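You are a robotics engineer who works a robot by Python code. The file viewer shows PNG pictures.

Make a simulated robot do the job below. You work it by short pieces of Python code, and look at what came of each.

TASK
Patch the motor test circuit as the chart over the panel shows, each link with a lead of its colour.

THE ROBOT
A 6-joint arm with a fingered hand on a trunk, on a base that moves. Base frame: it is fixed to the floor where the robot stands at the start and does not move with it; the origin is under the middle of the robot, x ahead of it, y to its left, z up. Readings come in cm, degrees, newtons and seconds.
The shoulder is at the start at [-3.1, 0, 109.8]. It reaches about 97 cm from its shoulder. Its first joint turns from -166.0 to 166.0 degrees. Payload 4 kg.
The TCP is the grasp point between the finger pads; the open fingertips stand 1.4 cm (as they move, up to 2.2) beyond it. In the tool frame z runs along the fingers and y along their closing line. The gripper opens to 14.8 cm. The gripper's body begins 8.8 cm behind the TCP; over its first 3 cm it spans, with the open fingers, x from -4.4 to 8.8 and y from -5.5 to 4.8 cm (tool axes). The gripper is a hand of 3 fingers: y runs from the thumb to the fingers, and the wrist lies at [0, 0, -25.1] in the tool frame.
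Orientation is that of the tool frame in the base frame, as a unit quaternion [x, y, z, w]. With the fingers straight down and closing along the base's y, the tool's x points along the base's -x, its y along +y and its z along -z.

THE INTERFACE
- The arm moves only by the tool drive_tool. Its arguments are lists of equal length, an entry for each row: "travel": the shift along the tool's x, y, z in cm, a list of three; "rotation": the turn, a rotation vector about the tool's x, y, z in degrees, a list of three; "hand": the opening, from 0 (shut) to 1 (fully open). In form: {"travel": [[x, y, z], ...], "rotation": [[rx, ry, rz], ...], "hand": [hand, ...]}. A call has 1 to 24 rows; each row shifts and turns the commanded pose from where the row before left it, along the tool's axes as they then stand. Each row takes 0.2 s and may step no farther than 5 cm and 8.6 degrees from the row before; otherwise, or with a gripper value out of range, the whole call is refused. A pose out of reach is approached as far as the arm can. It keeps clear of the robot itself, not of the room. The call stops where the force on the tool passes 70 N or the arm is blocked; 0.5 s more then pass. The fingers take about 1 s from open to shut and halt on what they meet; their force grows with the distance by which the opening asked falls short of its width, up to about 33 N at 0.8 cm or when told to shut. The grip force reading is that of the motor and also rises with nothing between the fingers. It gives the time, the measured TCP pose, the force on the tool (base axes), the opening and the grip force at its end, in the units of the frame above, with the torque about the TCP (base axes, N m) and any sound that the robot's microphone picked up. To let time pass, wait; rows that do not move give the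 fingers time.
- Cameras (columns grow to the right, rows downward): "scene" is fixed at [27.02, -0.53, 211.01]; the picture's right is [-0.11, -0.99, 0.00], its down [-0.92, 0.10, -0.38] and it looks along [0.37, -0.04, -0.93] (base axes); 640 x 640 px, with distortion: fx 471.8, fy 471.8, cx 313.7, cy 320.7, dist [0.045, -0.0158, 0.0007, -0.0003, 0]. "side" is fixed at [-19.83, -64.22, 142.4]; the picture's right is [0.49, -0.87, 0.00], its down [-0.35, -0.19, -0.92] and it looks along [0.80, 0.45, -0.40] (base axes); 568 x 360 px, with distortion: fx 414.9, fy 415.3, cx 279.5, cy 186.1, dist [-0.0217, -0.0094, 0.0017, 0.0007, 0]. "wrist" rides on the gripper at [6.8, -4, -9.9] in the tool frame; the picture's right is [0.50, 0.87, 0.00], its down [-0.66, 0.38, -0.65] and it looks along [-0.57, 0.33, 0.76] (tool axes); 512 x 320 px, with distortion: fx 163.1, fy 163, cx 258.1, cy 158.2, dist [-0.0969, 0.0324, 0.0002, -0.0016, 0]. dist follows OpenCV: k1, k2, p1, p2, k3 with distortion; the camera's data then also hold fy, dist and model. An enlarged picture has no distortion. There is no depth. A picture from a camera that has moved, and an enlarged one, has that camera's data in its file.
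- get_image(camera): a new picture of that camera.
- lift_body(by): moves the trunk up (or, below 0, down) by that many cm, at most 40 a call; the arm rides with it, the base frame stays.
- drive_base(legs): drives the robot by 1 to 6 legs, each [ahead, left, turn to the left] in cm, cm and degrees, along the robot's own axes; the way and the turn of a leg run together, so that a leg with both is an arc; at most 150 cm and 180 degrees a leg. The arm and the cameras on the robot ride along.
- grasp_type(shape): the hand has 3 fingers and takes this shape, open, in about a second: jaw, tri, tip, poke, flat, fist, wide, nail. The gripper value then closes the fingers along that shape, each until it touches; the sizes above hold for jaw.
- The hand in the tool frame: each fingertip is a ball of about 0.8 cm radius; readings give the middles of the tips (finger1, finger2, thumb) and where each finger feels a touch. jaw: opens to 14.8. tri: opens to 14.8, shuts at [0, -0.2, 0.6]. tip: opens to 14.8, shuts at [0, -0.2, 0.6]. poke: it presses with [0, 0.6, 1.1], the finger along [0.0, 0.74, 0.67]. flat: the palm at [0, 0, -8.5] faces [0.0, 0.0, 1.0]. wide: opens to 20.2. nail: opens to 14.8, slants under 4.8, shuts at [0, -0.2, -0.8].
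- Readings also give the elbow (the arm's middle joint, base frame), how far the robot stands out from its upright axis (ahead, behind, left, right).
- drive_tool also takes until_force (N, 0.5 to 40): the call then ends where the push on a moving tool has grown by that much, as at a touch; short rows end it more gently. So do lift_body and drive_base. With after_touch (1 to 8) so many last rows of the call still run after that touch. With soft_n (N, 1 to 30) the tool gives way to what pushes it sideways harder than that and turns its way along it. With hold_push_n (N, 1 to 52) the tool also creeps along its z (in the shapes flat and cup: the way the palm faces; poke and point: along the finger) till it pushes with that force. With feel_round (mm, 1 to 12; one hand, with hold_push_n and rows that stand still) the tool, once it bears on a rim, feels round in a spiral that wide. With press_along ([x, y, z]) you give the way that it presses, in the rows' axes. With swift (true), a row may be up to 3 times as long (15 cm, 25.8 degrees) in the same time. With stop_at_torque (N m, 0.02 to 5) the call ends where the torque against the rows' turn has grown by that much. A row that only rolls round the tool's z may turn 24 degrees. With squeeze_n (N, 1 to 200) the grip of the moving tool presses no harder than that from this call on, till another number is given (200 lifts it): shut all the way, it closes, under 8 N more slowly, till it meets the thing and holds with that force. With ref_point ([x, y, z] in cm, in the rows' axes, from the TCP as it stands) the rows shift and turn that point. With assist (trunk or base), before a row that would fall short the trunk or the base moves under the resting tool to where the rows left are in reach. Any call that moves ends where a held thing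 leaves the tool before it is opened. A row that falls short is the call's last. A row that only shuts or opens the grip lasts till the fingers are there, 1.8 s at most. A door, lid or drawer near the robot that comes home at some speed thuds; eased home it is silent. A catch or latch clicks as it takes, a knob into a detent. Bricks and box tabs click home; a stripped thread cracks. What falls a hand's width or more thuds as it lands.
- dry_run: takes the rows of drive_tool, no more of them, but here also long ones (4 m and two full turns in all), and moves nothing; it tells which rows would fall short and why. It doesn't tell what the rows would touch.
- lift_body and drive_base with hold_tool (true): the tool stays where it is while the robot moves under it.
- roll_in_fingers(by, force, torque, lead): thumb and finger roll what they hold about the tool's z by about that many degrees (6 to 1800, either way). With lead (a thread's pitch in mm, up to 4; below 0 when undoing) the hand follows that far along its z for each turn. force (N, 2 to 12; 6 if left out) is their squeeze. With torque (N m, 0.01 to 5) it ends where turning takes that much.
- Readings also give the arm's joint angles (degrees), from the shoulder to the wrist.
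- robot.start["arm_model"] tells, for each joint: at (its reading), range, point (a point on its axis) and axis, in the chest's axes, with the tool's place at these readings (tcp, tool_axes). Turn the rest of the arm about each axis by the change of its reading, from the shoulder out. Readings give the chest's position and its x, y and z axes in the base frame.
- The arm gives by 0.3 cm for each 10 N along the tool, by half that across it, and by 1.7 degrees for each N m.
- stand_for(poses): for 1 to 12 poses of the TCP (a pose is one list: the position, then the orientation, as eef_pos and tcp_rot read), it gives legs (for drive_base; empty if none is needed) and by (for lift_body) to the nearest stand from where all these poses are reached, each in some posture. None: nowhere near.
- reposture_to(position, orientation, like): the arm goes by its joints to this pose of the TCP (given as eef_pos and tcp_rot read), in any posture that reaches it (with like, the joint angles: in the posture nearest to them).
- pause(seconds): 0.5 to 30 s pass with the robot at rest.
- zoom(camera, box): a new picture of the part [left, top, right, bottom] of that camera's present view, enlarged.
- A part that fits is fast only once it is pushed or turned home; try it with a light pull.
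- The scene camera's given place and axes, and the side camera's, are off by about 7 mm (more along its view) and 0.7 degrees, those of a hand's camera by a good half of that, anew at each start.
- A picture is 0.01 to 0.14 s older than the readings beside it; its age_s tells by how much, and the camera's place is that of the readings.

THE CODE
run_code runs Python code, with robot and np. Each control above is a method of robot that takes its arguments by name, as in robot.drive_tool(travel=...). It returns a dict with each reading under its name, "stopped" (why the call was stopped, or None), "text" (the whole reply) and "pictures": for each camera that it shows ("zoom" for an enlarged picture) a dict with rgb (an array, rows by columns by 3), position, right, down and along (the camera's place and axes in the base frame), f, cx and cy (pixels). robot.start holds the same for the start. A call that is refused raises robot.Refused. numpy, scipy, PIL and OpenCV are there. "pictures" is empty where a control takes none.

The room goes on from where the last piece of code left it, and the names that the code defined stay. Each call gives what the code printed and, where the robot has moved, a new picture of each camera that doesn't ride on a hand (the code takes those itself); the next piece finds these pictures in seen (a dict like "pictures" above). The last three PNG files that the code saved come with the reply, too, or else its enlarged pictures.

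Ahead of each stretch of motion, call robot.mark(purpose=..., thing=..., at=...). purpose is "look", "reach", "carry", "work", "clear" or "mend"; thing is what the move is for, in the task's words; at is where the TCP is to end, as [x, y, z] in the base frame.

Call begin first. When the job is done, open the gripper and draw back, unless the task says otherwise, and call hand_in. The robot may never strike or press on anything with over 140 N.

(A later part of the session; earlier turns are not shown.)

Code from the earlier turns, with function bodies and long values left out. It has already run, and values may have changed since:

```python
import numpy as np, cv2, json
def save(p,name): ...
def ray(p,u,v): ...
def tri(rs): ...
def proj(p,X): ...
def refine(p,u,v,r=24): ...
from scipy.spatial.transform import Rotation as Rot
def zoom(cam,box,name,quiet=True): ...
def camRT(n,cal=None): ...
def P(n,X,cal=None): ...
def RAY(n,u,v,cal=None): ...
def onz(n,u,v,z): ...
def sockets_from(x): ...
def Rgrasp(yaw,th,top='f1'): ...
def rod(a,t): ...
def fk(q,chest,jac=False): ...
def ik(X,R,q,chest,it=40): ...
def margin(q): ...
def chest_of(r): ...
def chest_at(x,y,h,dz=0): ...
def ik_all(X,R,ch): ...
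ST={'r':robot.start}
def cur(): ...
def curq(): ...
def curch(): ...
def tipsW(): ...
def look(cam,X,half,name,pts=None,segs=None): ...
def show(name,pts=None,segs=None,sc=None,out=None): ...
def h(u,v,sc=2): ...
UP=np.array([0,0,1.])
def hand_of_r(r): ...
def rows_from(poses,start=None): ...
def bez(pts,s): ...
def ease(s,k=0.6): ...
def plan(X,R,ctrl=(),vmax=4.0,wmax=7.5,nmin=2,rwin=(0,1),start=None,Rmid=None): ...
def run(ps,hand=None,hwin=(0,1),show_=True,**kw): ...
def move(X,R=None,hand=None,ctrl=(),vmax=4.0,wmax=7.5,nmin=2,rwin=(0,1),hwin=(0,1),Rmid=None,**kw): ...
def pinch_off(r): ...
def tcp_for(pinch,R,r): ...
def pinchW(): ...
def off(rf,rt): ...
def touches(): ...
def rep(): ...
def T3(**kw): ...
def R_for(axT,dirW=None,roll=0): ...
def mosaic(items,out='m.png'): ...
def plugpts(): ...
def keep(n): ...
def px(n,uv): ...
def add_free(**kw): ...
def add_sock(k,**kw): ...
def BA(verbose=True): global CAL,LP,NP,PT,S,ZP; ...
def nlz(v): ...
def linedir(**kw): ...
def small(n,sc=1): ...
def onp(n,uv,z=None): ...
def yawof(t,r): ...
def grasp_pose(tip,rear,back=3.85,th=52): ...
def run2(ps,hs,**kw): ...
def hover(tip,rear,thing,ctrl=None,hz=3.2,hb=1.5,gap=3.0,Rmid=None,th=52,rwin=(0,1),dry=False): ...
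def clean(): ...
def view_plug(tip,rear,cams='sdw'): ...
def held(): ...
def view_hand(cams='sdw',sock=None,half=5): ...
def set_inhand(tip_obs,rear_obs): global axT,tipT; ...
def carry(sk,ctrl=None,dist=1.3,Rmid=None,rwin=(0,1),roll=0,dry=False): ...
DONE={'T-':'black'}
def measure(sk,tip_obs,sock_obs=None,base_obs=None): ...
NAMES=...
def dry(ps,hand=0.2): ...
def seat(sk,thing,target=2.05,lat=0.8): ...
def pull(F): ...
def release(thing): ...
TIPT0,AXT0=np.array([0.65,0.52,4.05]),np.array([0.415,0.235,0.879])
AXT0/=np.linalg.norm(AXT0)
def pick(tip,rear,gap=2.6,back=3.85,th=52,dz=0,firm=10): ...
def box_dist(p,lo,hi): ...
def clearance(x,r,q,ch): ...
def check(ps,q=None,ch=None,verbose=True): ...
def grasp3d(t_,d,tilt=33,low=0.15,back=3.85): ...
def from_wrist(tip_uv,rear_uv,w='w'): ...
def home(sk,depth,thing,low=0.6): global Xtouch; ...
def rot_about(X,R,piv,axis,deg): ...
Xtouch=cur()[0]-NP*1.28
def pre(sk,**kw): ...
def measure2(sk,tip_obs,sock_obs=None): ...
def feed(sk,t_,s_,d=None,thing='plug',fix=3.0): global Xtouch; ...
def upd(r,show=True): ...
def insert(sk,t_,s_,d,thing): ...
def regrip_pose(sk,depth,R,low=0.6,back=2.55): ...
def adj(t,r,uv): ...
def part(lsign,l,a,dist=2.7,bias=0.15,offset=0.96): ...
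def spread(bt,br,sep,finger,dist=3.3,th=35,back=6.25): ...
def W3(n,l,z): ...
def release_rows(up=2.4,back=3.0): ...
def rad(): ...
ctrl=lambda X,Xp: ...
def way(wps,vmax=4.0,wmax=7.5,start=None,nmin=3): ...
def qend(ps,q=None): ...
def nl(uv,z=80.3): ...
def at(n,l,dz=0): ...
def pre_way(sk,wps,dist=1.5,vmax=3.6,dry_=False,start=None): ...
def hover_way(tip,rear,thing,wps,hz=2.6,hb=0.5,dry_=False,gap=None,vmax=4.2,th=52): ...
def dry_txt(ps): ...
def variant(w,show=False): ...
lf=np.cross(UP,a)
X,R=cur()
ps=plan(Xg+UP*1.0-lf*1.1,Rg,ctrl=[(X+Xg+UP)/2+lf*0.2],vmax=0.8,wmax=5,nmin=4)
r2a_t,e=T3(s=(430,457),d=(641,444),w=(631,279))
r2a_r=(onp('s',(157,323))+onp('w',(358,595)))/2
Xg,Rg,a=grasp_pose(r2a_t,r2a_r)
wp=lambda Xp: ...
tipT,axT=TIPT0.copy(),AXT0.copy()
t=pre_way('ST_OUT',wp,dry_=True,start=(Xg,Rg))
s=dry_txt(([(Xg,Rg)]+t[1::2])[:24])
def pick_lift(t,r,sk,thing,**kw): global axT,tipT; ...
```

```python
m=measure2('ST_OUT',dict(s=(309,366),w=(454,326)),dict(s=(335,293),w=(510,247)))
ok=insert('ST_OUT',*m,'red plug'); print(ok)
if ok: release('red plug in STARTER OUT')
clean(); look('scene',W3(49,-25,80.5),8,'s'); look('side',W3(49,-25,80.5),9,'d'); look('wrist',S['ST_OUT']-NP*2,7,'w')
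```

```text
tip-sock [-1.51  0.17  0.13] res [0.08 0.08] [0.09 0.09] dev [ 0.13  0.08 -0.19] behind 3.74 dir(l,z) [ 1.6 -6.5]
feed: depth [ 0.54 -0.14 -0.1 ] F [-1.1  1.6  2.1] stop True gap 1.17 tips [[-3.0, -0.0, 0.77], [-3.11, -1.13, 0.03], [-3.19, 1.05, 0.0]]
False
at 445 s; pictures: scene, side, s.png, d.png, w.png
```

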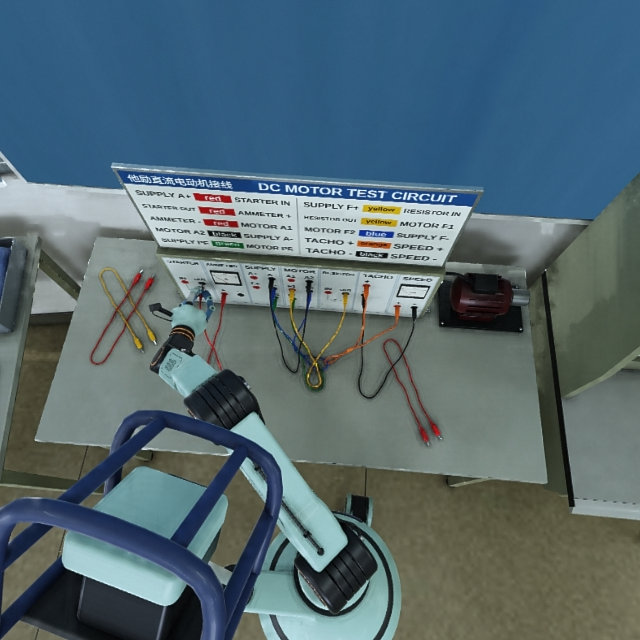

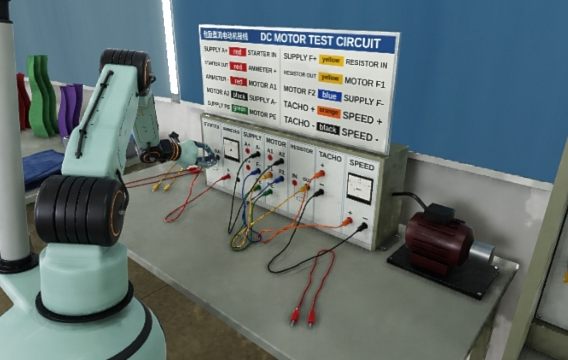

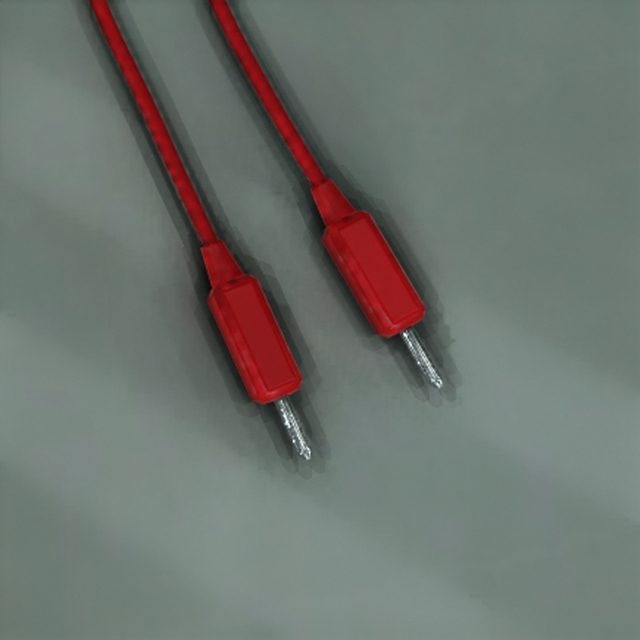

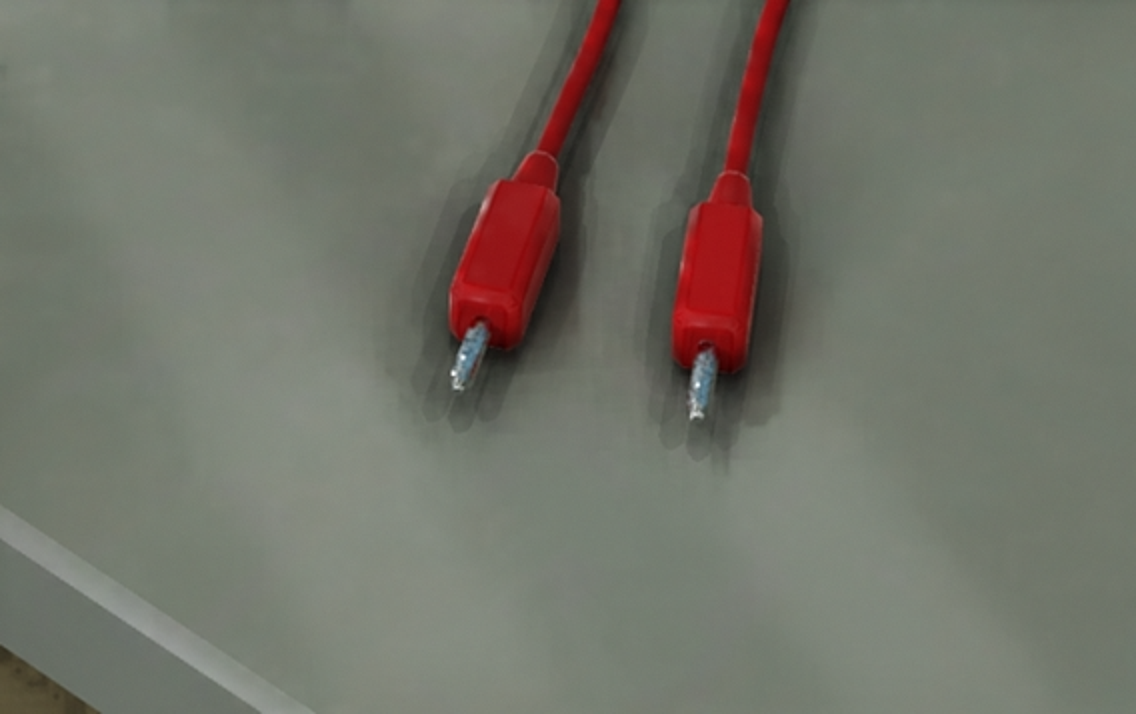

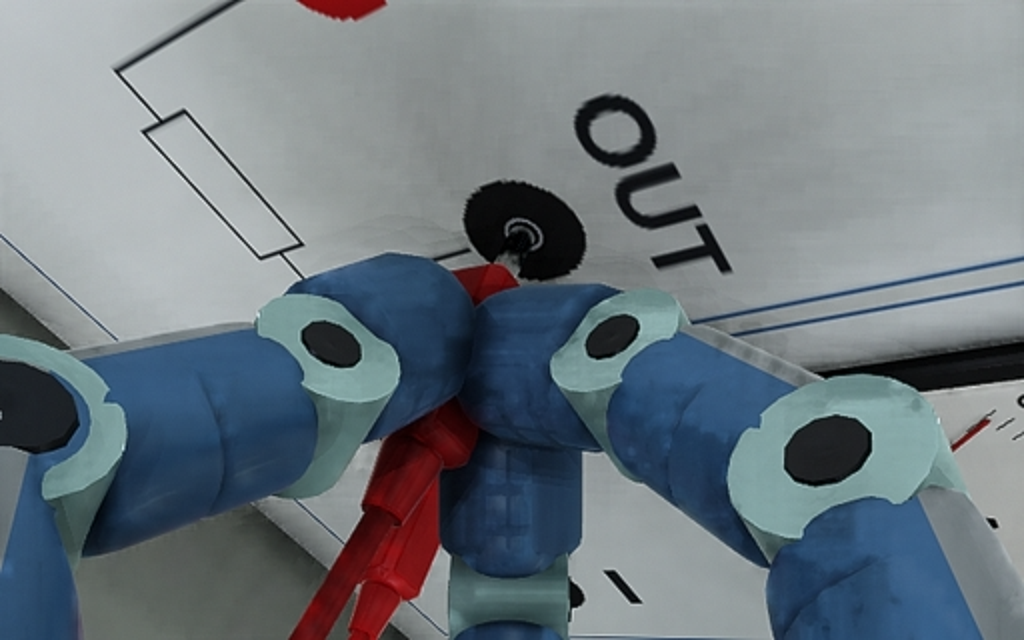

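```python
def feed_on(sk,thing):
    X,R=cur(); d0=nlz(X-Xtouch)[0]
    r=run([(Xtouch+NP*x,R) for x in np.linspace(d0,1.3,5)[1:]],until_force=8,show_=False); dep=nlz(cur()[0]-Xtouch); print('feed: depth',dep.round(2),'F',nlz(np.array(r['contact_force'])).round(1),'stop',bool(r['stopped']),'gap',r['finger_gap'])
    if 'snap' in ST['r']['text']: DONE[sk]=thing; return pull(nlz(np.array(ST['r']['contact_force'])))
    if dep[0]<0.72 or ST['r']['finger_gap']<0.6: return False
    return home(sk,min(dep[0],1.25)-0.08,thing)
ok=feed_on('ST_OUT','red plug'); print(ok)
if ok: release('red plug in STARTER OUT')
clean(); look('scene',W3(49,-25,80.5),8,'s'); look('side',W3(49,-25,80.5),9,'d'); look('wrist',S['ST_OUT']-NP*2,7,'w')
```

```text
feed: depth [1.05 0.01 0.09] F [-8.4 -1.4  3.2] stop False gap 1.11
regrip shift [-0.54 -0.15 -0.67]
t 449.3 pos [86.92, 24.36, 92.97] F [0.5, -0.8, -0.6] gap 2.54 grip 0.1  
t 451.0 pos [87.08, 24.39, 93.15] F [2.8, 0.7, 2.3] gap 1.11 grip 23.9  
tips [[-2.04, 0.08, 1.16], [-2.66, -1.02, -0.38], [-2.66, 1.14, -0.42]]
t 452.4 pos [87.94, 24.32, 93.17] F [-6.7, 3.3, 1.9] gap 1.16 grip 24.2 ['heard: snap'] 
depth [ 1.83  0.1  -0.13] F [-7.2  1.9  1.9]
t 453.8 pos [87.9, 24.2, 93.11] F [3.8, 2.1, -0.1] gap 1.15 grip 24.1  
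pull depth [ 1.81 -0.03 -0.19] F [ 3.3  2.8 -0.1]
True
t 456.3 pos [84.81, 24.65, 95.47] F [0.2, -0.7, -1.0] gap 2.78 grip 0.0
at 456 s; pictures: scene, side, s.png, d.png, w.png
```

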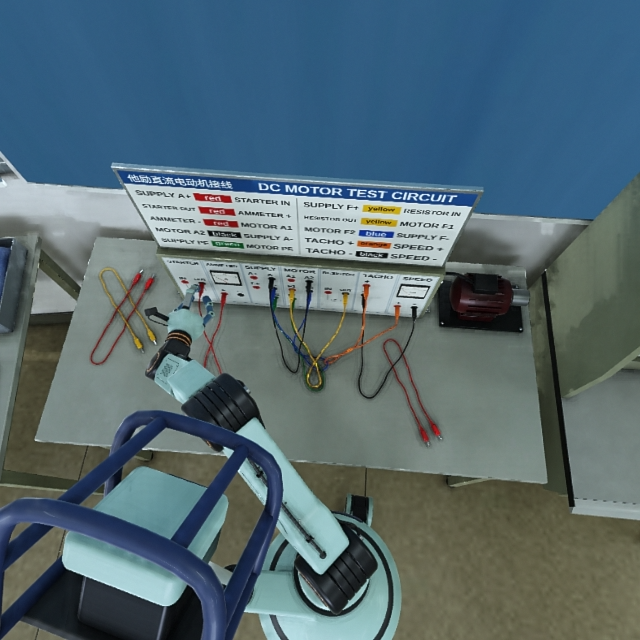

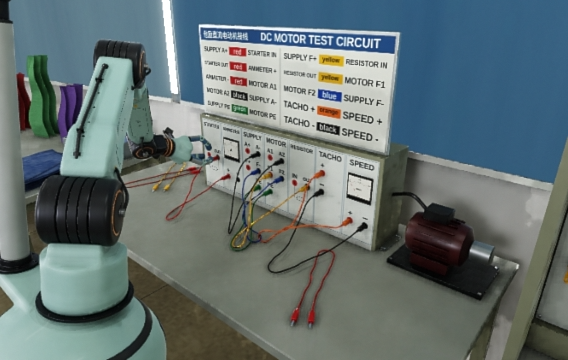

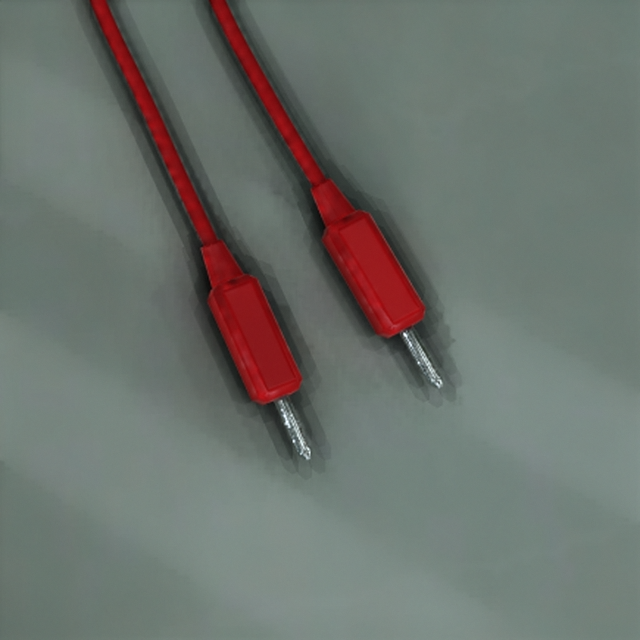

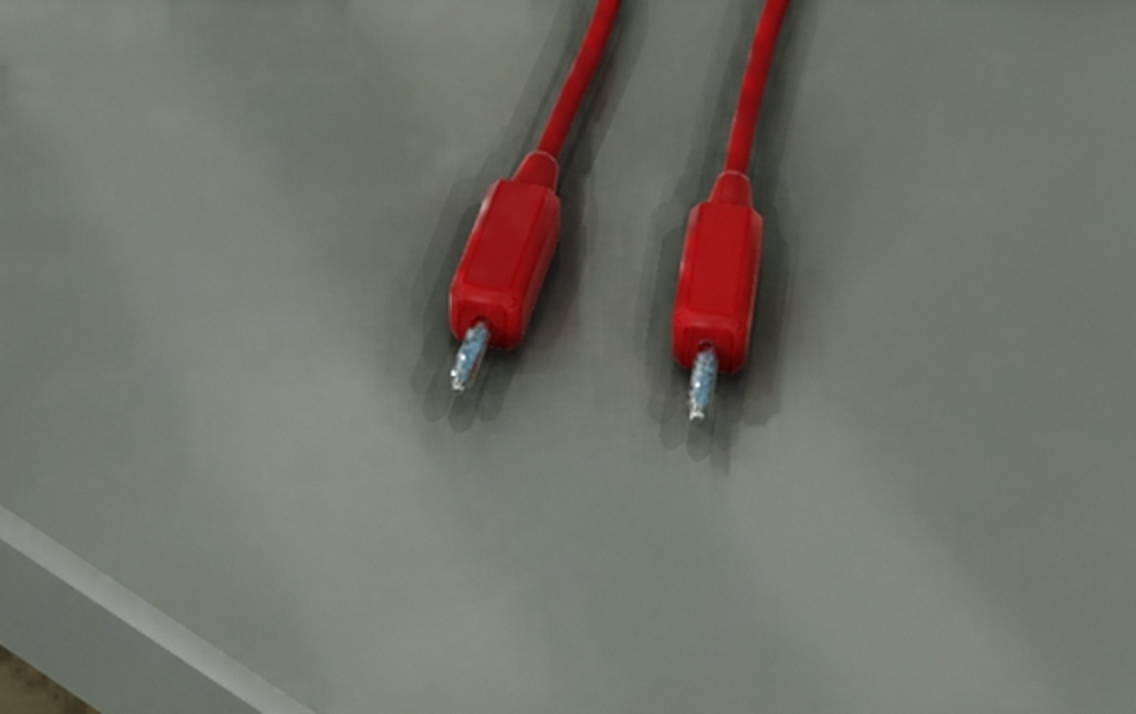

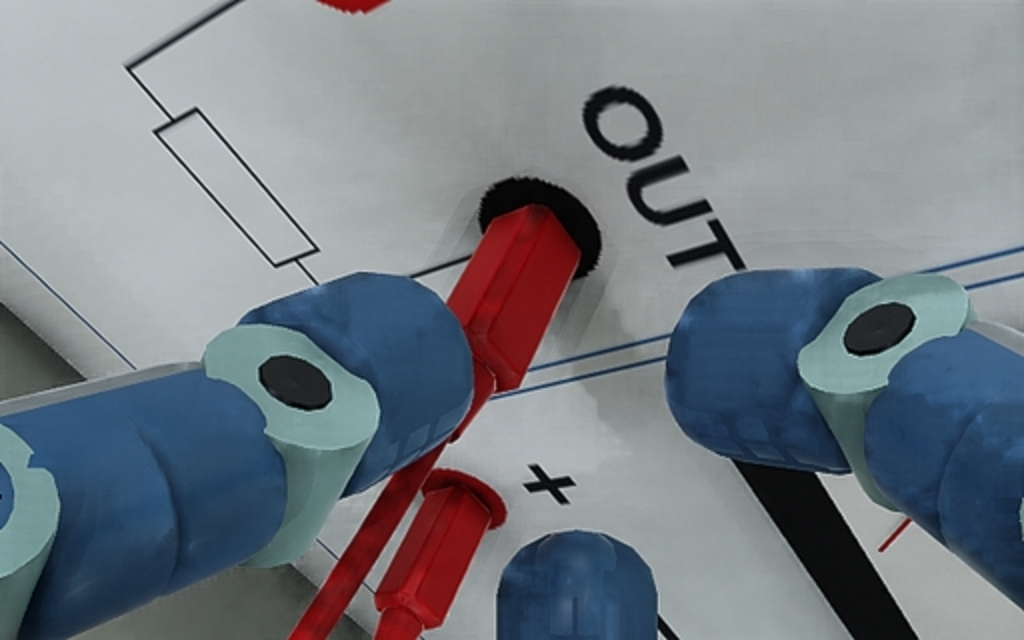

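```python
r3a_t,r3a_r=(onp('s',(308,459))+onp('d',(457,386)))/2,(onp('s',(211,243))+onp('d',(543,160)))/2
r3b_t,r3b_r=(onp('s',(441,387))+onp('d',(696,416)))/2,(onp('s',(320,183))+onp('d',(734,179)))/2
for t,r in[(r3a_t,r3a_r),(r3b_t,r3b_r)]:
    print(nlz(t).round(2),nlz(r).round(2),np.linalg.norm(t-r).round(2),yawof(t,r))
    y=yawof(t,r)
    wp=lambda Xg,a:[(W3(71,35,101),Rgrasp(-28,58)),(W3(60,8,101),Rgrasp(-85,52)),(Xg+UP*8-a*3+LP*3,Rgrasp(y+14,46))]
    ps=hover_way(t,r,'red plug',wp,dry_=True,th=45,hz=2.4); print(dry_txt(ps[1::2]))
    Xg,Rg,a=grasp_pose(t,r); print(ik(Xg,Rg,qend(ps),curch()))
```

```text
[ 46.1  -24.21  80.73] [ 51.18 -21.88  80.73] 5.6 -166.55735675135162
plan: n 24 err 0.0 margin 13 maxstep 9 min|J6| 54 q [ 18.  41. 104. 151. -65.  39.] clear (np.float64(7.1), 'table:2', 23)
every row is in reach
(array([ 16.29564977,  48.10939122,  99.65167424, 148.68589917,
       -69.88823726,  41.81888836]), np.float64(0.0008478131685684137))
[ 48.07 -27.5   80.73] [ 52.9  -24.6   80.73] 5.63 -160.20742062709297
plan: n 23 err 0.0 margin 18 maxstep 9 min|J6| 54 q [ 19.  42. 102. 146. -64.  35.] clear (np.float64(7.1), 'table:2', 22)
every row is in reach
(array([ 17.0752386 ,  48.93485587,  97.37574556, 143.4430553 ,
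       -69.15571762,  38.42440323]), np.float64(1.9859880835406325e-06))
at 456 s; pictures: scene, side
```

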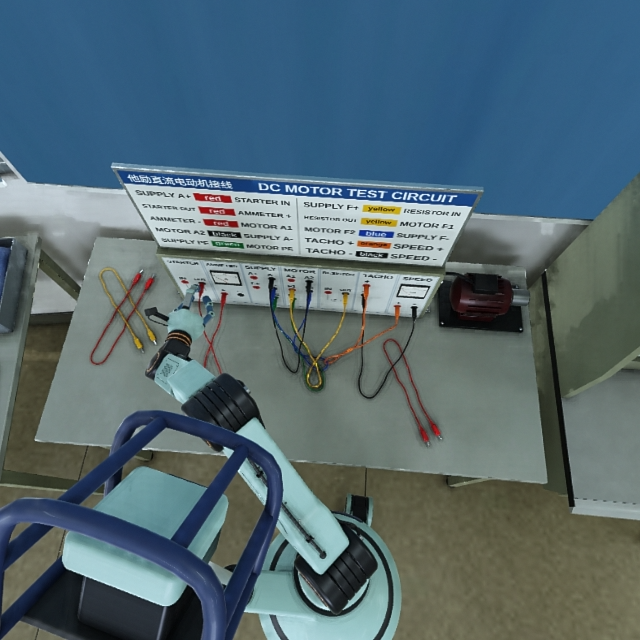

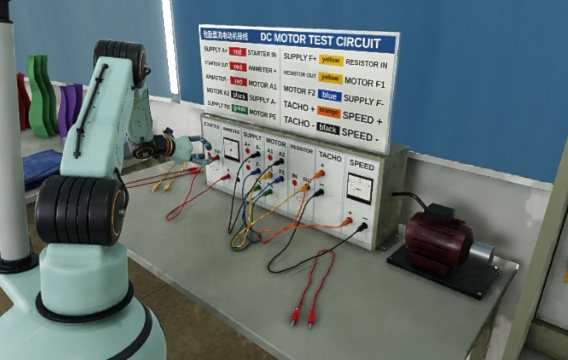

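```python
y=yawof(r3a_t,r3a_r)
wp=lambda Xg,a:[(W3(71,35,101),Rgrasp(-28,58)),(W3(60,8,101),Rgrasp(-85,52)),(Xg+UP*8-a*3+LP*3,Rgrasp(y+14,46))]
r=hover_way(r3a_t,r3a_r,'red plug',wp,th=45,hz=2.4,hb=0.1)
Xg,Rg,a=grasp_pose(r3a_t,r3a_r,th=45); lf=np.cross(UP,a)
print([((t-r3a_r)@lf).round(2) for t in tipsW()],'twin',((r3b_r+a*1.7-r3a_r)@lf).round(2))
clean(); view_plug(r3a_t,r3a_r,'w')
```

```text
plan: n 24 err 0.0 margin 13 maxstep 9 min|J6| 54 q [ 18.  41. 105. 151. -64.  39.] clear (np.float64(7.1), 'table:2', 23)
t 461.6 pos [44.14, -31.74, 84.11] F [0.2, -0.3, -0.3] gap 2.75 grip 0.1  
[2.09, 2.22, 2.08]
[np.float64(-0.14), np.float64(-2.0), np.float64(1.7)] twin 3.19
at 462 s; pictures: scene, side, w.png
```

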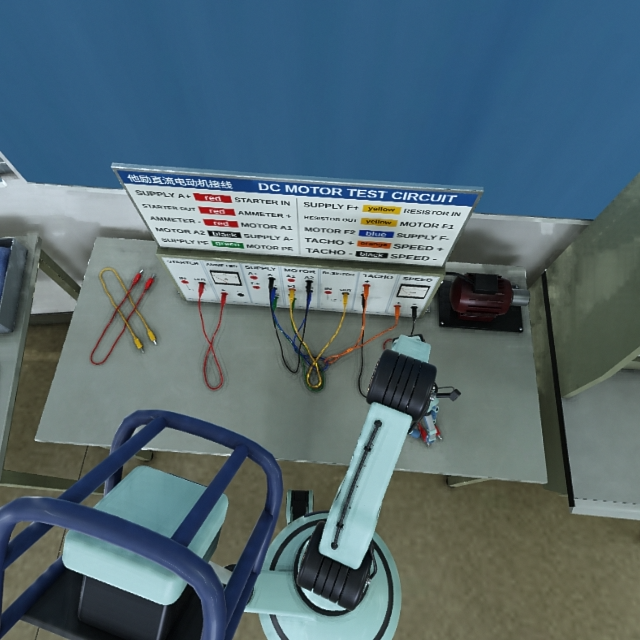

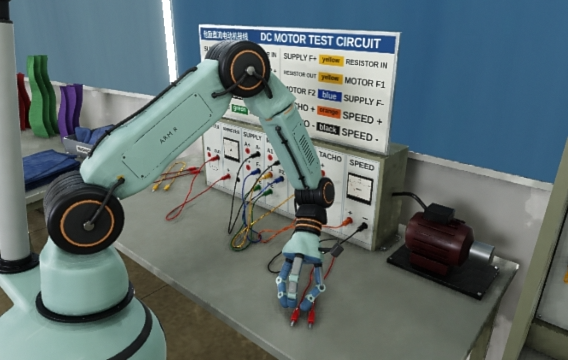

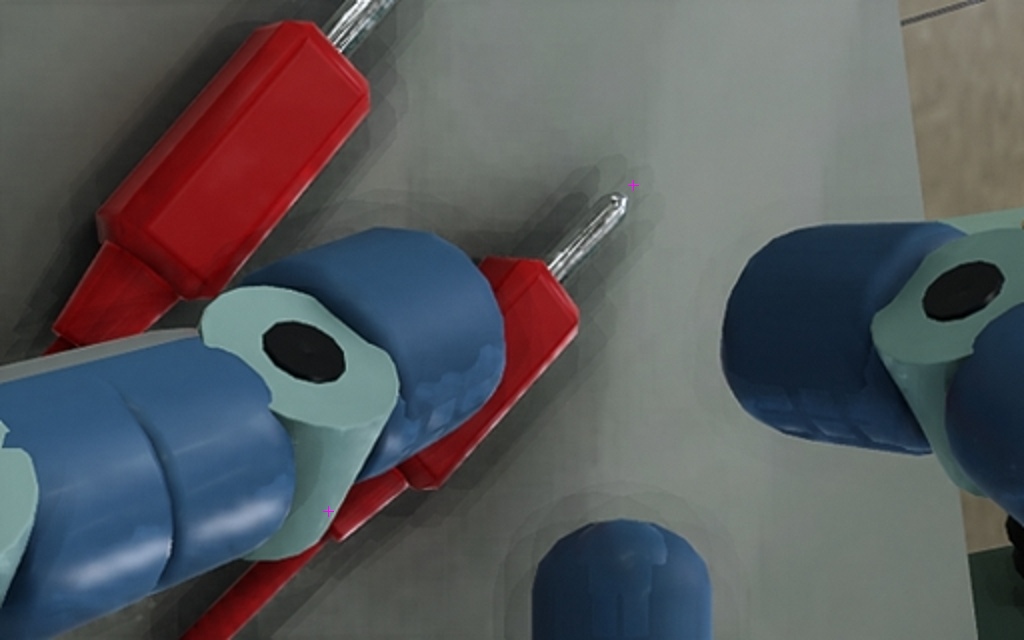

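```python
def nudge(tip,rear,side,dist,th0=45,dyaw=6):
    """side=+1: push the plug to its left (finger2 pushes); -1: to its right (thumb pushes)"""
    y=yawof(tip,rear); ps=[]
    prof=[(1.8,0.1,0),(1.3,0.25,0),(0.95,0.5,0)]+[(0.8,0.5+(dist-0.5)*u,u) for u in np.linspace(0,1,int(np.ceil((dist-0.5)/0.5))+1)[1:]]
    for z,s,u in prof+[prof[-1]]:
        Xg,Rg,a=grasp_pose(tip,rear,th=th0+(52-th0)*u**2); lf=np.cross(UP,a)
        ps.append((Xg+UP*z+lf*side*s-a*0.15*u,Rot.from_rotvec(UP*np.radians(side*dyaw*u)).as_matrix()@Rg))
    assert check(ps); r=run(ps); rep(); return lf*side*(dist-0.5)
sh=nudge(r3a_t,r3a_r,-1,2.5)
clean(); view_plug(r3a_t+sh,r3a_r+sh,'dw')
```

```text
plan: n 8 err 0.0 margin 10 maxstep 4 min|J6| 63 q [ 16.  47. 101. 154. -72.  44.] clear (np.float64(4.5), 'table:2', 7)
t 463.5 pos [43.74, -29.27, 82.42] F [-0.1, 0.6, 0.1] gap 2.75 grip 0.0  
tipsW [[41.94, -29.5, 83.66], [43.72, -27.36, 81.15], [44.25, -31.11, 81.2]]
touchW [None, None, None]
at 464 s; pictures: scene, side, d.png, w.png
```

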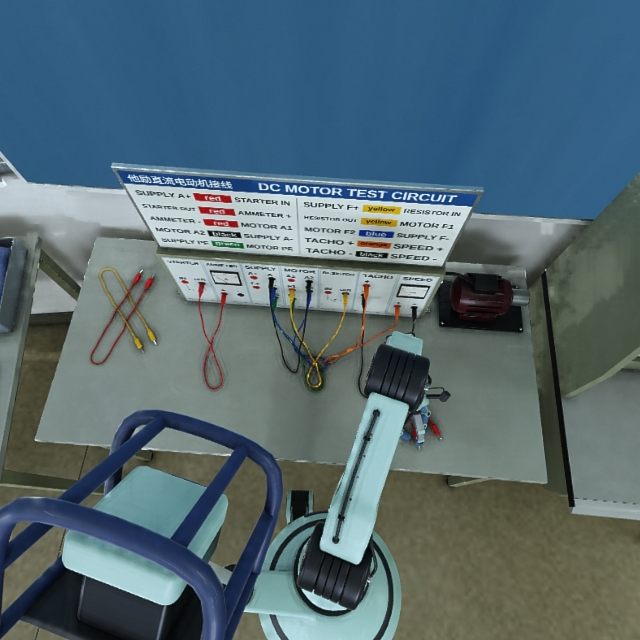

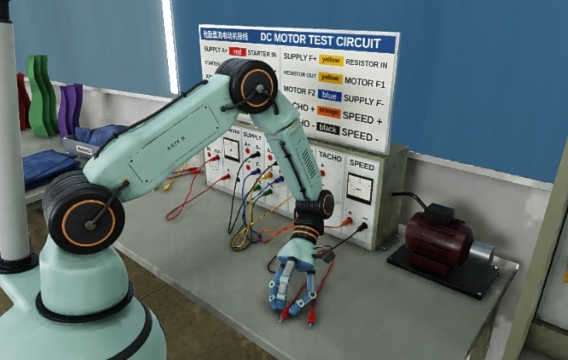

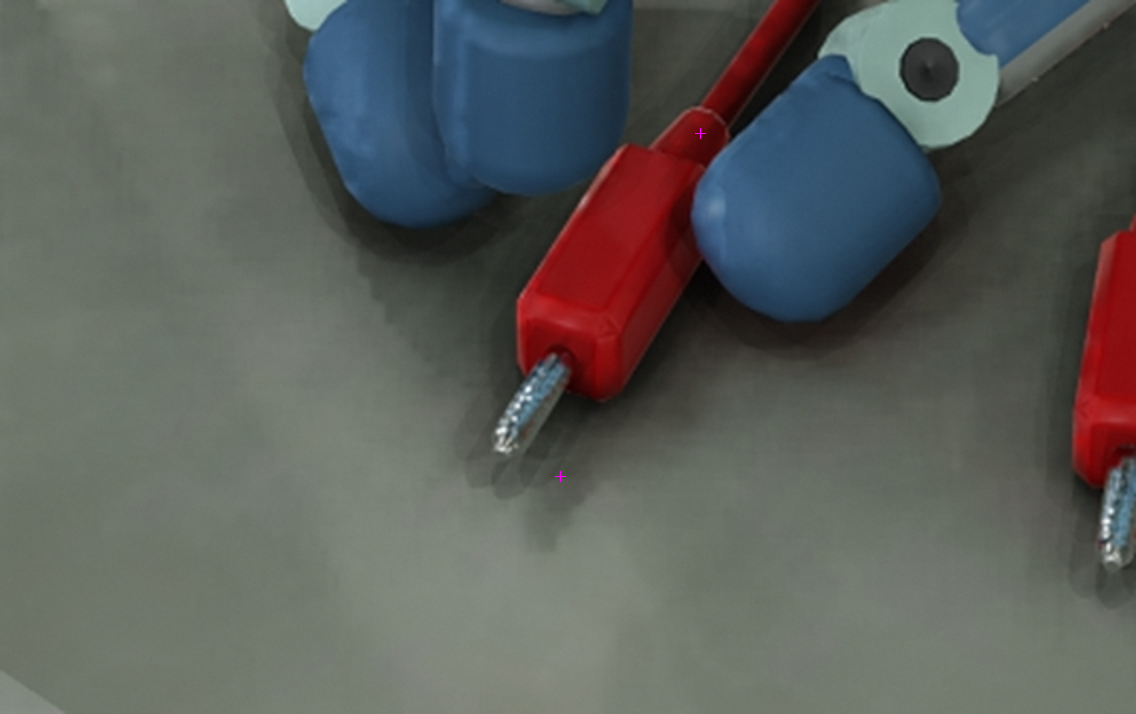

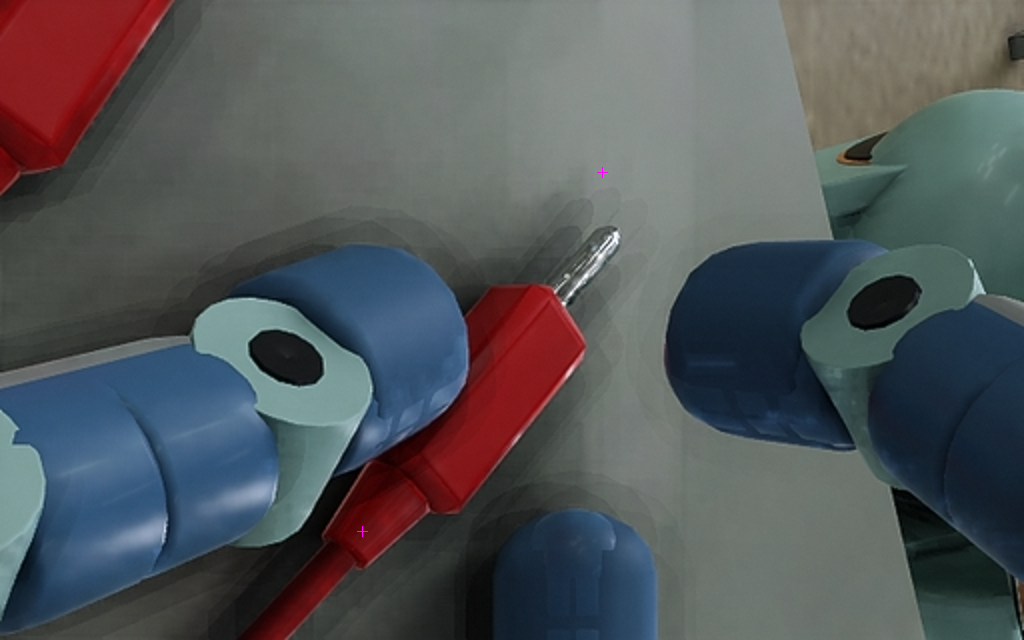

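```python
r3a_t=(onp('d',(503,448))+onp('w',(616,229)))/2; r3a_r=(onp('d',(708,124))+onp('w',(341,554)))/2; print(nlz(r3a_t).round(2),nlz(r3a_r).round(2),np.linalg.norm(r3a_t-r3a_r),yawof(r3a_t,r3a_r))
Xg,Rg,a=grasp_pose(r3a_t,r3a_r)
wp=lambda Xp:[(Xg+UP*4,Rg),(W3(48,-21,100),Rgrasp(-150,55)),(W3(53,-16,114),Rgrasp(-100,62)),(W3(66,4,111),Rgrasp(-45,62)),(Xp-NP*6+UP*3.5-LP*0.7,Rgrasp(-14,58)),(Xp-NP*2.3+UP*0.6,None)]
tipT,axT=TIPT0.copy(),AXT0.copy()
t=pre_way('MA1',wp,dry_=True,start=(Xg,Rg)); s=dry_txt(([(Xg,Rg)]+t[1::2])[:24]); print(s)
q=curq()
for i,(x,r) in enumerate(t[1::2]):
    q,e=ik(x,r,q,curch()); print(i+2,nlz(x).round(0),q.round(0))
```

```text
[ 45.26 -21.67  80.73] [ 50.61 -20.01  80.73] 5.602459477942276 -173.97749351803742
plan: n 31 err 0.0 margin 9 maxstep 13 min|J6| 38 q [-23.  20. 124.  36. -40.  39.] clear (np.float64(4.5), 'table:2', 0)
every row is in reach
2 [ 49. -21.  84.] [ 17.  45. 100. 155. -74.  43.]
3 [ 49. -21.  91.] [ 14.  35. 106. 150. -77.  39.]
4 [ 48. -21.  98.] [ 11.  25. 113. 143. -79.  34.]
5 [ 48. -21. 104.] [  7.  15. 119. 135. -80.  28.]
6 [ 49. -20. 109.] [  2.   6. 123. 128. -80.  23.]
7 [ 51. -19. 112.] [ -4.  -0. 127. 122. -80.  18.]
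8 [ 53. -16. 114.] [-11.  -5. 130. 116. -78.  14.]
9 [ 56. -12. 115.] [-17.  -7. 131. 111. -75.  10.]
10 [ 60.  -8. 114.] [-23.  -7. 132. 105. -70.   9.]
11 [ 63.  -2. 113.] [-28.  -5. 133.  98. -63.  10.]
12 [ 66.   4. 111.] [-31.  -2. 134.  89. -57.  13.]
13 [ 68.  10. 108.] [-33.   2. 134.  78. -49.  16.]
14 [ 71.  14. 105.] [-30.   7. 133.  59. -39.  24.]
15 [ 75.  16. 101.] [-25.  17. 129.  38. -41.  38.]
16 [ 78.  16. 100.] [-23.  20. 124.  36. -40.  39.]
at 464 s; pictures: scene, side
```

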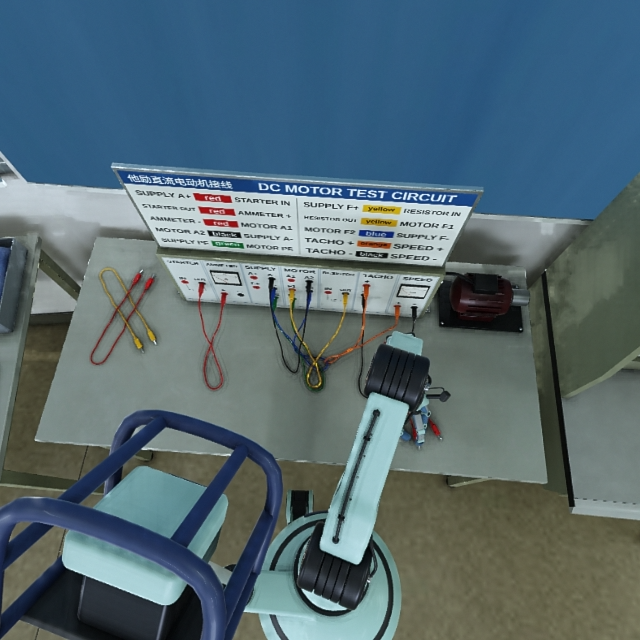

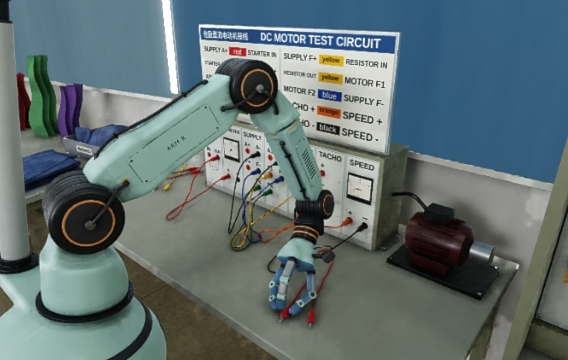

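```python
up_=[(Xg+UP*4,Rg),(W3(47,-22,100),Rgrasp(-152,55)),(W3(50,-20,117),Rgrasp(-108,60))]
t=way(up_,start=(Xg,Rg),vmax=3.6,wmax=7.2); s=dry_txt([(Xg,Rg)]+t); print(s,check(t))
if s.startswith('every') and pick_lift(r3a_t,r3a_r,'MA1','red plug',firm=17,gap=2.75):
    r=run(way(up_,vmax=3.6,wmax=7.2)); print(r['finger_gap'])
clean(); look('side',W3(60,-18,92),28,'d'); look('scene',W3(60,-18,81),20,'s')
```

```text
plan: n 15 err 0.0 margin 9 maxstep 5 min|J6| 73 q [ -2.  -9. 127. 119. -79.   7.] clear (np.float64(4.4), 'table:2', 0)
every row is in reach True
t 464.4 pos [44.14, -29.72, 82.21] F [0.7, -0.7, 0.2] gap 2.75 grip 0.0  
t 466.2 pos [43.94, -29.74, 81.65] F [-0.6, -2.7, 10.4] gap 0.84 grip 2.6  
tipsW [[43.07, -29.88, 81.85], [43.6, -28.32, 80.82], [44.0, -30.65, 80.97]]
touchW [[42.81, -29.86, 81.14], [43.72, -28.84, 80.72], [43.72, -30.37, 80.31]]
t 467.0 pos [43.88, -29.59, 81.62] F [-0.9, 0.1, 8.9] gap 0.98 grip 16.8  
tipsW [[43.07, -29.73, 81.84], [43.67, -28.3, 80.98], [44.02, -30.51, 80.96]]
touchW [[42.56, -29.69, 81.14], [43.72, -28.87, 80.92], [43.91, -30.02, 81.0]]
err [ 0.1  -0.08 -0.06]
picked True [-0.86 -0.88]
t 470.5 pos [44.95, -29.46, 116.96] F [-0.4, -0.3, 0.1] gap 0.88 grip 12.0  
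0.88
at 473 s; pictures: scene, side, d.png, s.png
```

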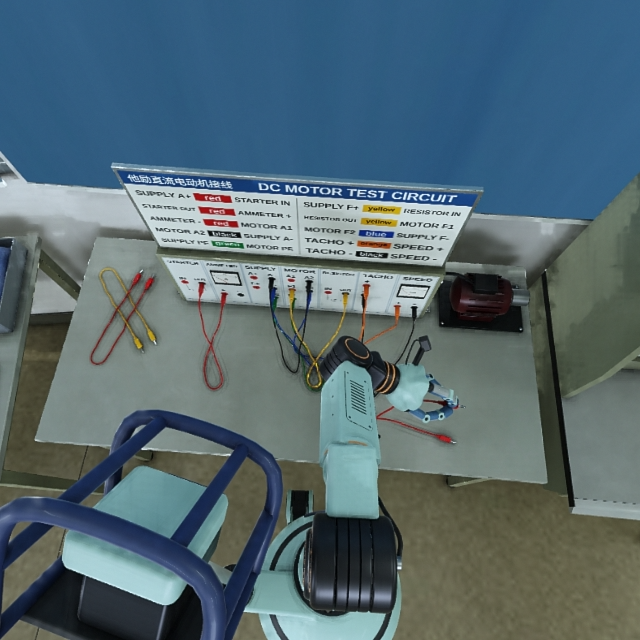

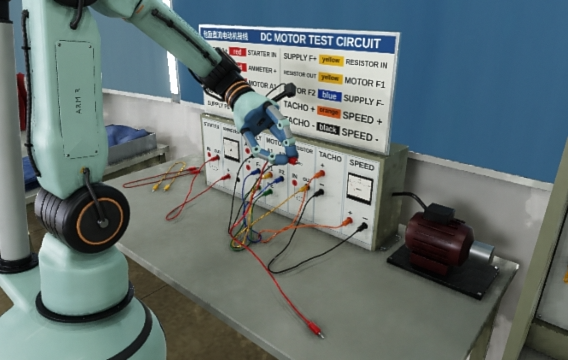

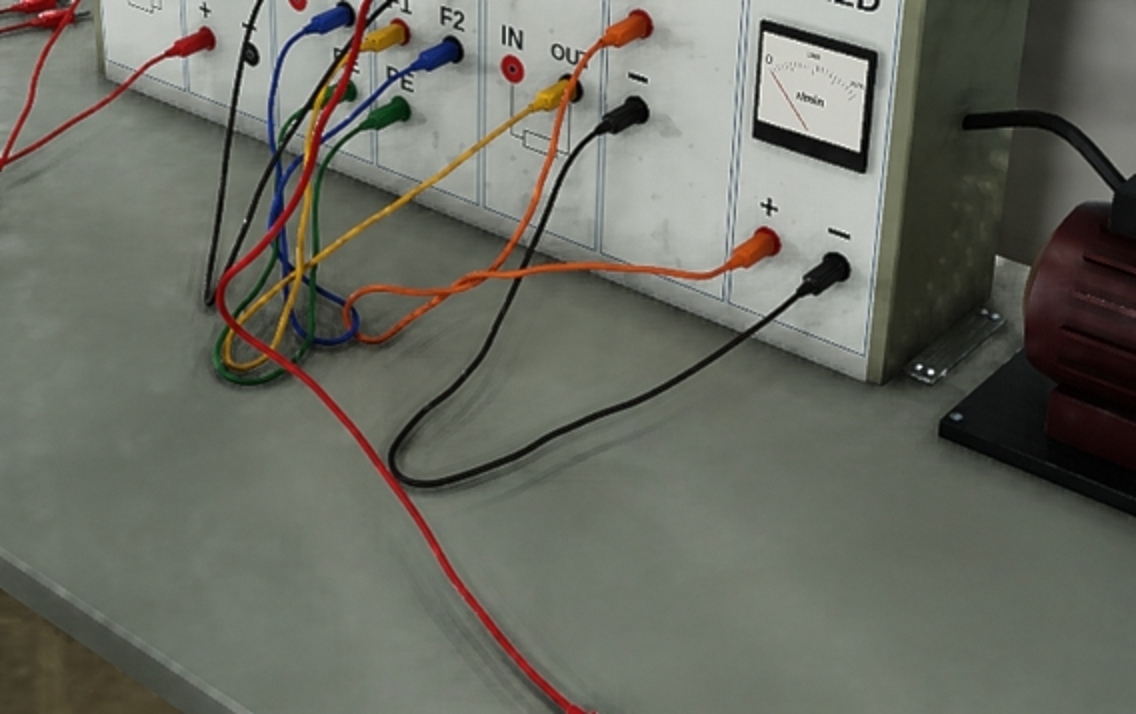

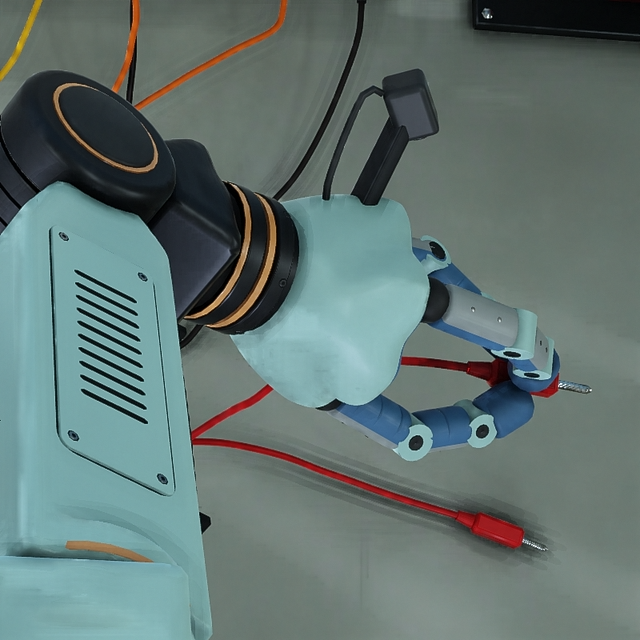

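```python
wp=lambda Xp:[(W3(57,-11,116),Rgrasp(-80,61)),(W3(66,4,111),Rgrasp(-45,62)),(Xp-NP*6+UP*3.5-LP*0.7,Rgrasp(-14,58)),(Xp-NP*2.3+UP*0.6,None)]
t=pre_way('MA1',wp,dry_=True); s=dry_txt(t[:24]); print(s)
if s.startswith('every'):
    pre_way('MA1',wp); clean(); view_hand('sw',sock='MA1')
```

```text
plan: n 20 err 0.0 margin 13 maxstep 12 min|J6| 38 q [-23.  20. 124.  36. -39.  39.] clear (np.float64(8.7), 'SA-:2', 18)
every row is in reach
plan: n 20 err 0.0 margin 13 maxstep 12 min|J6| 38 q [-23.  20. 124.  36. -39.  39.] clear (np.float64(8.7), 'SA-:2', 18)
t 477.0 pos [79.57, 0.3, 99.55] F [-0.3, 0.4, -0.5] gap 1.04 grip 11.4  
gap 1.04 grip 11.4
at 477 s; pictures: scene, side, s.png, w.png
```

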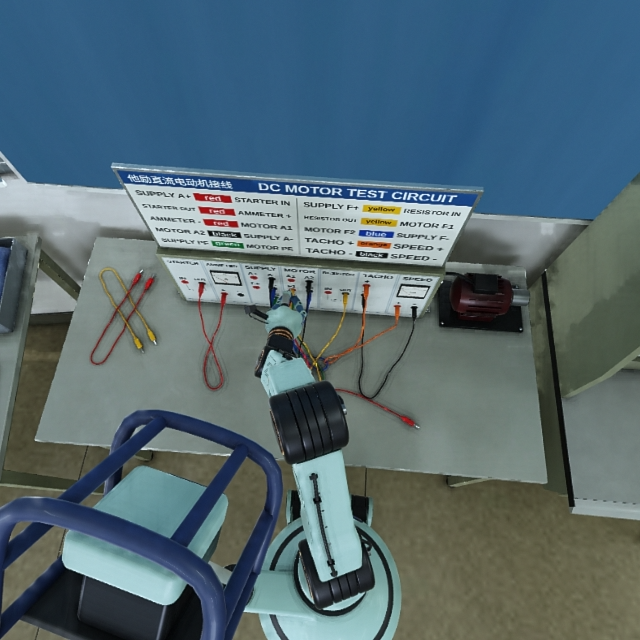

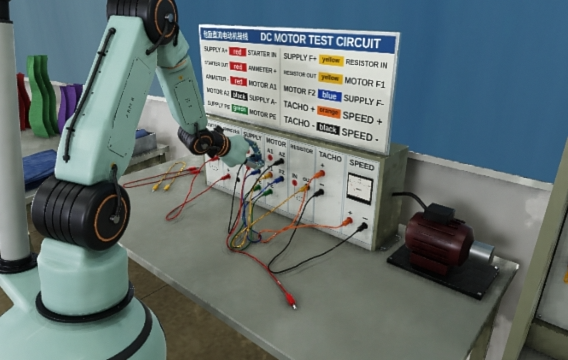

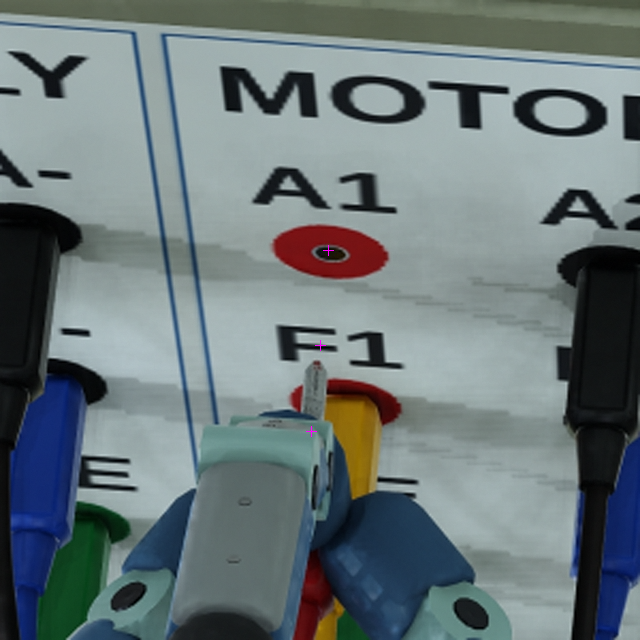

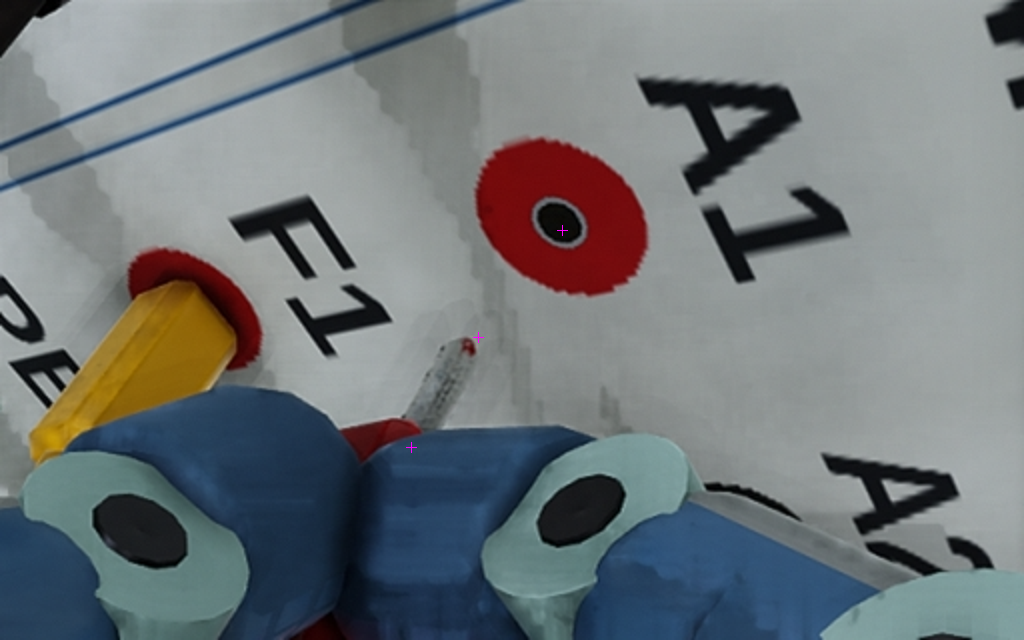

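```python
m=measure2('MA1',dict(s=(317,360),w=(468,339)),dict(s=(330,253),w=(559,223)))
ok=insert('MA1',*m,'red plug'); print(ok)
if ok: release('red plug in MOTOR A1')
clean(); look('scene',W3(51,-20,80.5),8,'s'); look('side',W3(51,-20,80.5),9,'d'); look('wrist',S['MA1']-NP*2,7,'w')
```

```text
tip-sock [-1.88  0.04 -0.23] res [0.07 0.07] [0.05 0.05] dev [ 0.04  0.02 -0.06] behind 3.63 dir(l,z) [ 1.  -2.9]
feed: depth [ 1.24  0.12 -0.07] F [-3.5 -0.7  0.2] stop False gap 1.07 tips [[-2.15, 0.29, 0.99], [-2.43, -1.0, 0.15], [-2.36, 1.14, 0.33]]
regrip shift [-0.61 -0.26 -0.69]
t 481.8 pos [82.06, -0.23, 98.93] F [-0.7, -0.7, 0.5] gap 2.46 grip 0.0  
t 482.9 pos [82.12, -0.38, 99.03] F [0.9, -0.1, 2.4] gap 1.09 grip 16.5  
tips [[-2.08, 0.03, 0.97], [-2.65, -1.07, -0.32], [-2.77, 1.28, -0.49]]
t 484.2 pos [82.78, -0.4, 99.11] F [-7.7, 2.3, 1.4] gap 1.08 grip 24.3 ['heard: snap'] 
depth [ 1.81  0.11 -0.07] F [-8.   0.8  1.4]
t 485.8 pos [82.82, -0.55, 99.21] F [4.0, 1.3, 3.9] gap 1.06 grip 23.7  
pull depth [ 1.88 -0.03  0.03] F [3.7 2.1 3.9]
True
t 488.7 pos [79.83, 0.22, 101.63] F [1.0, -0.4, -0.2] gap 2.69 grip 0.0
at 489 s; pictures: scene, side, s.png, d.png, w.png
```

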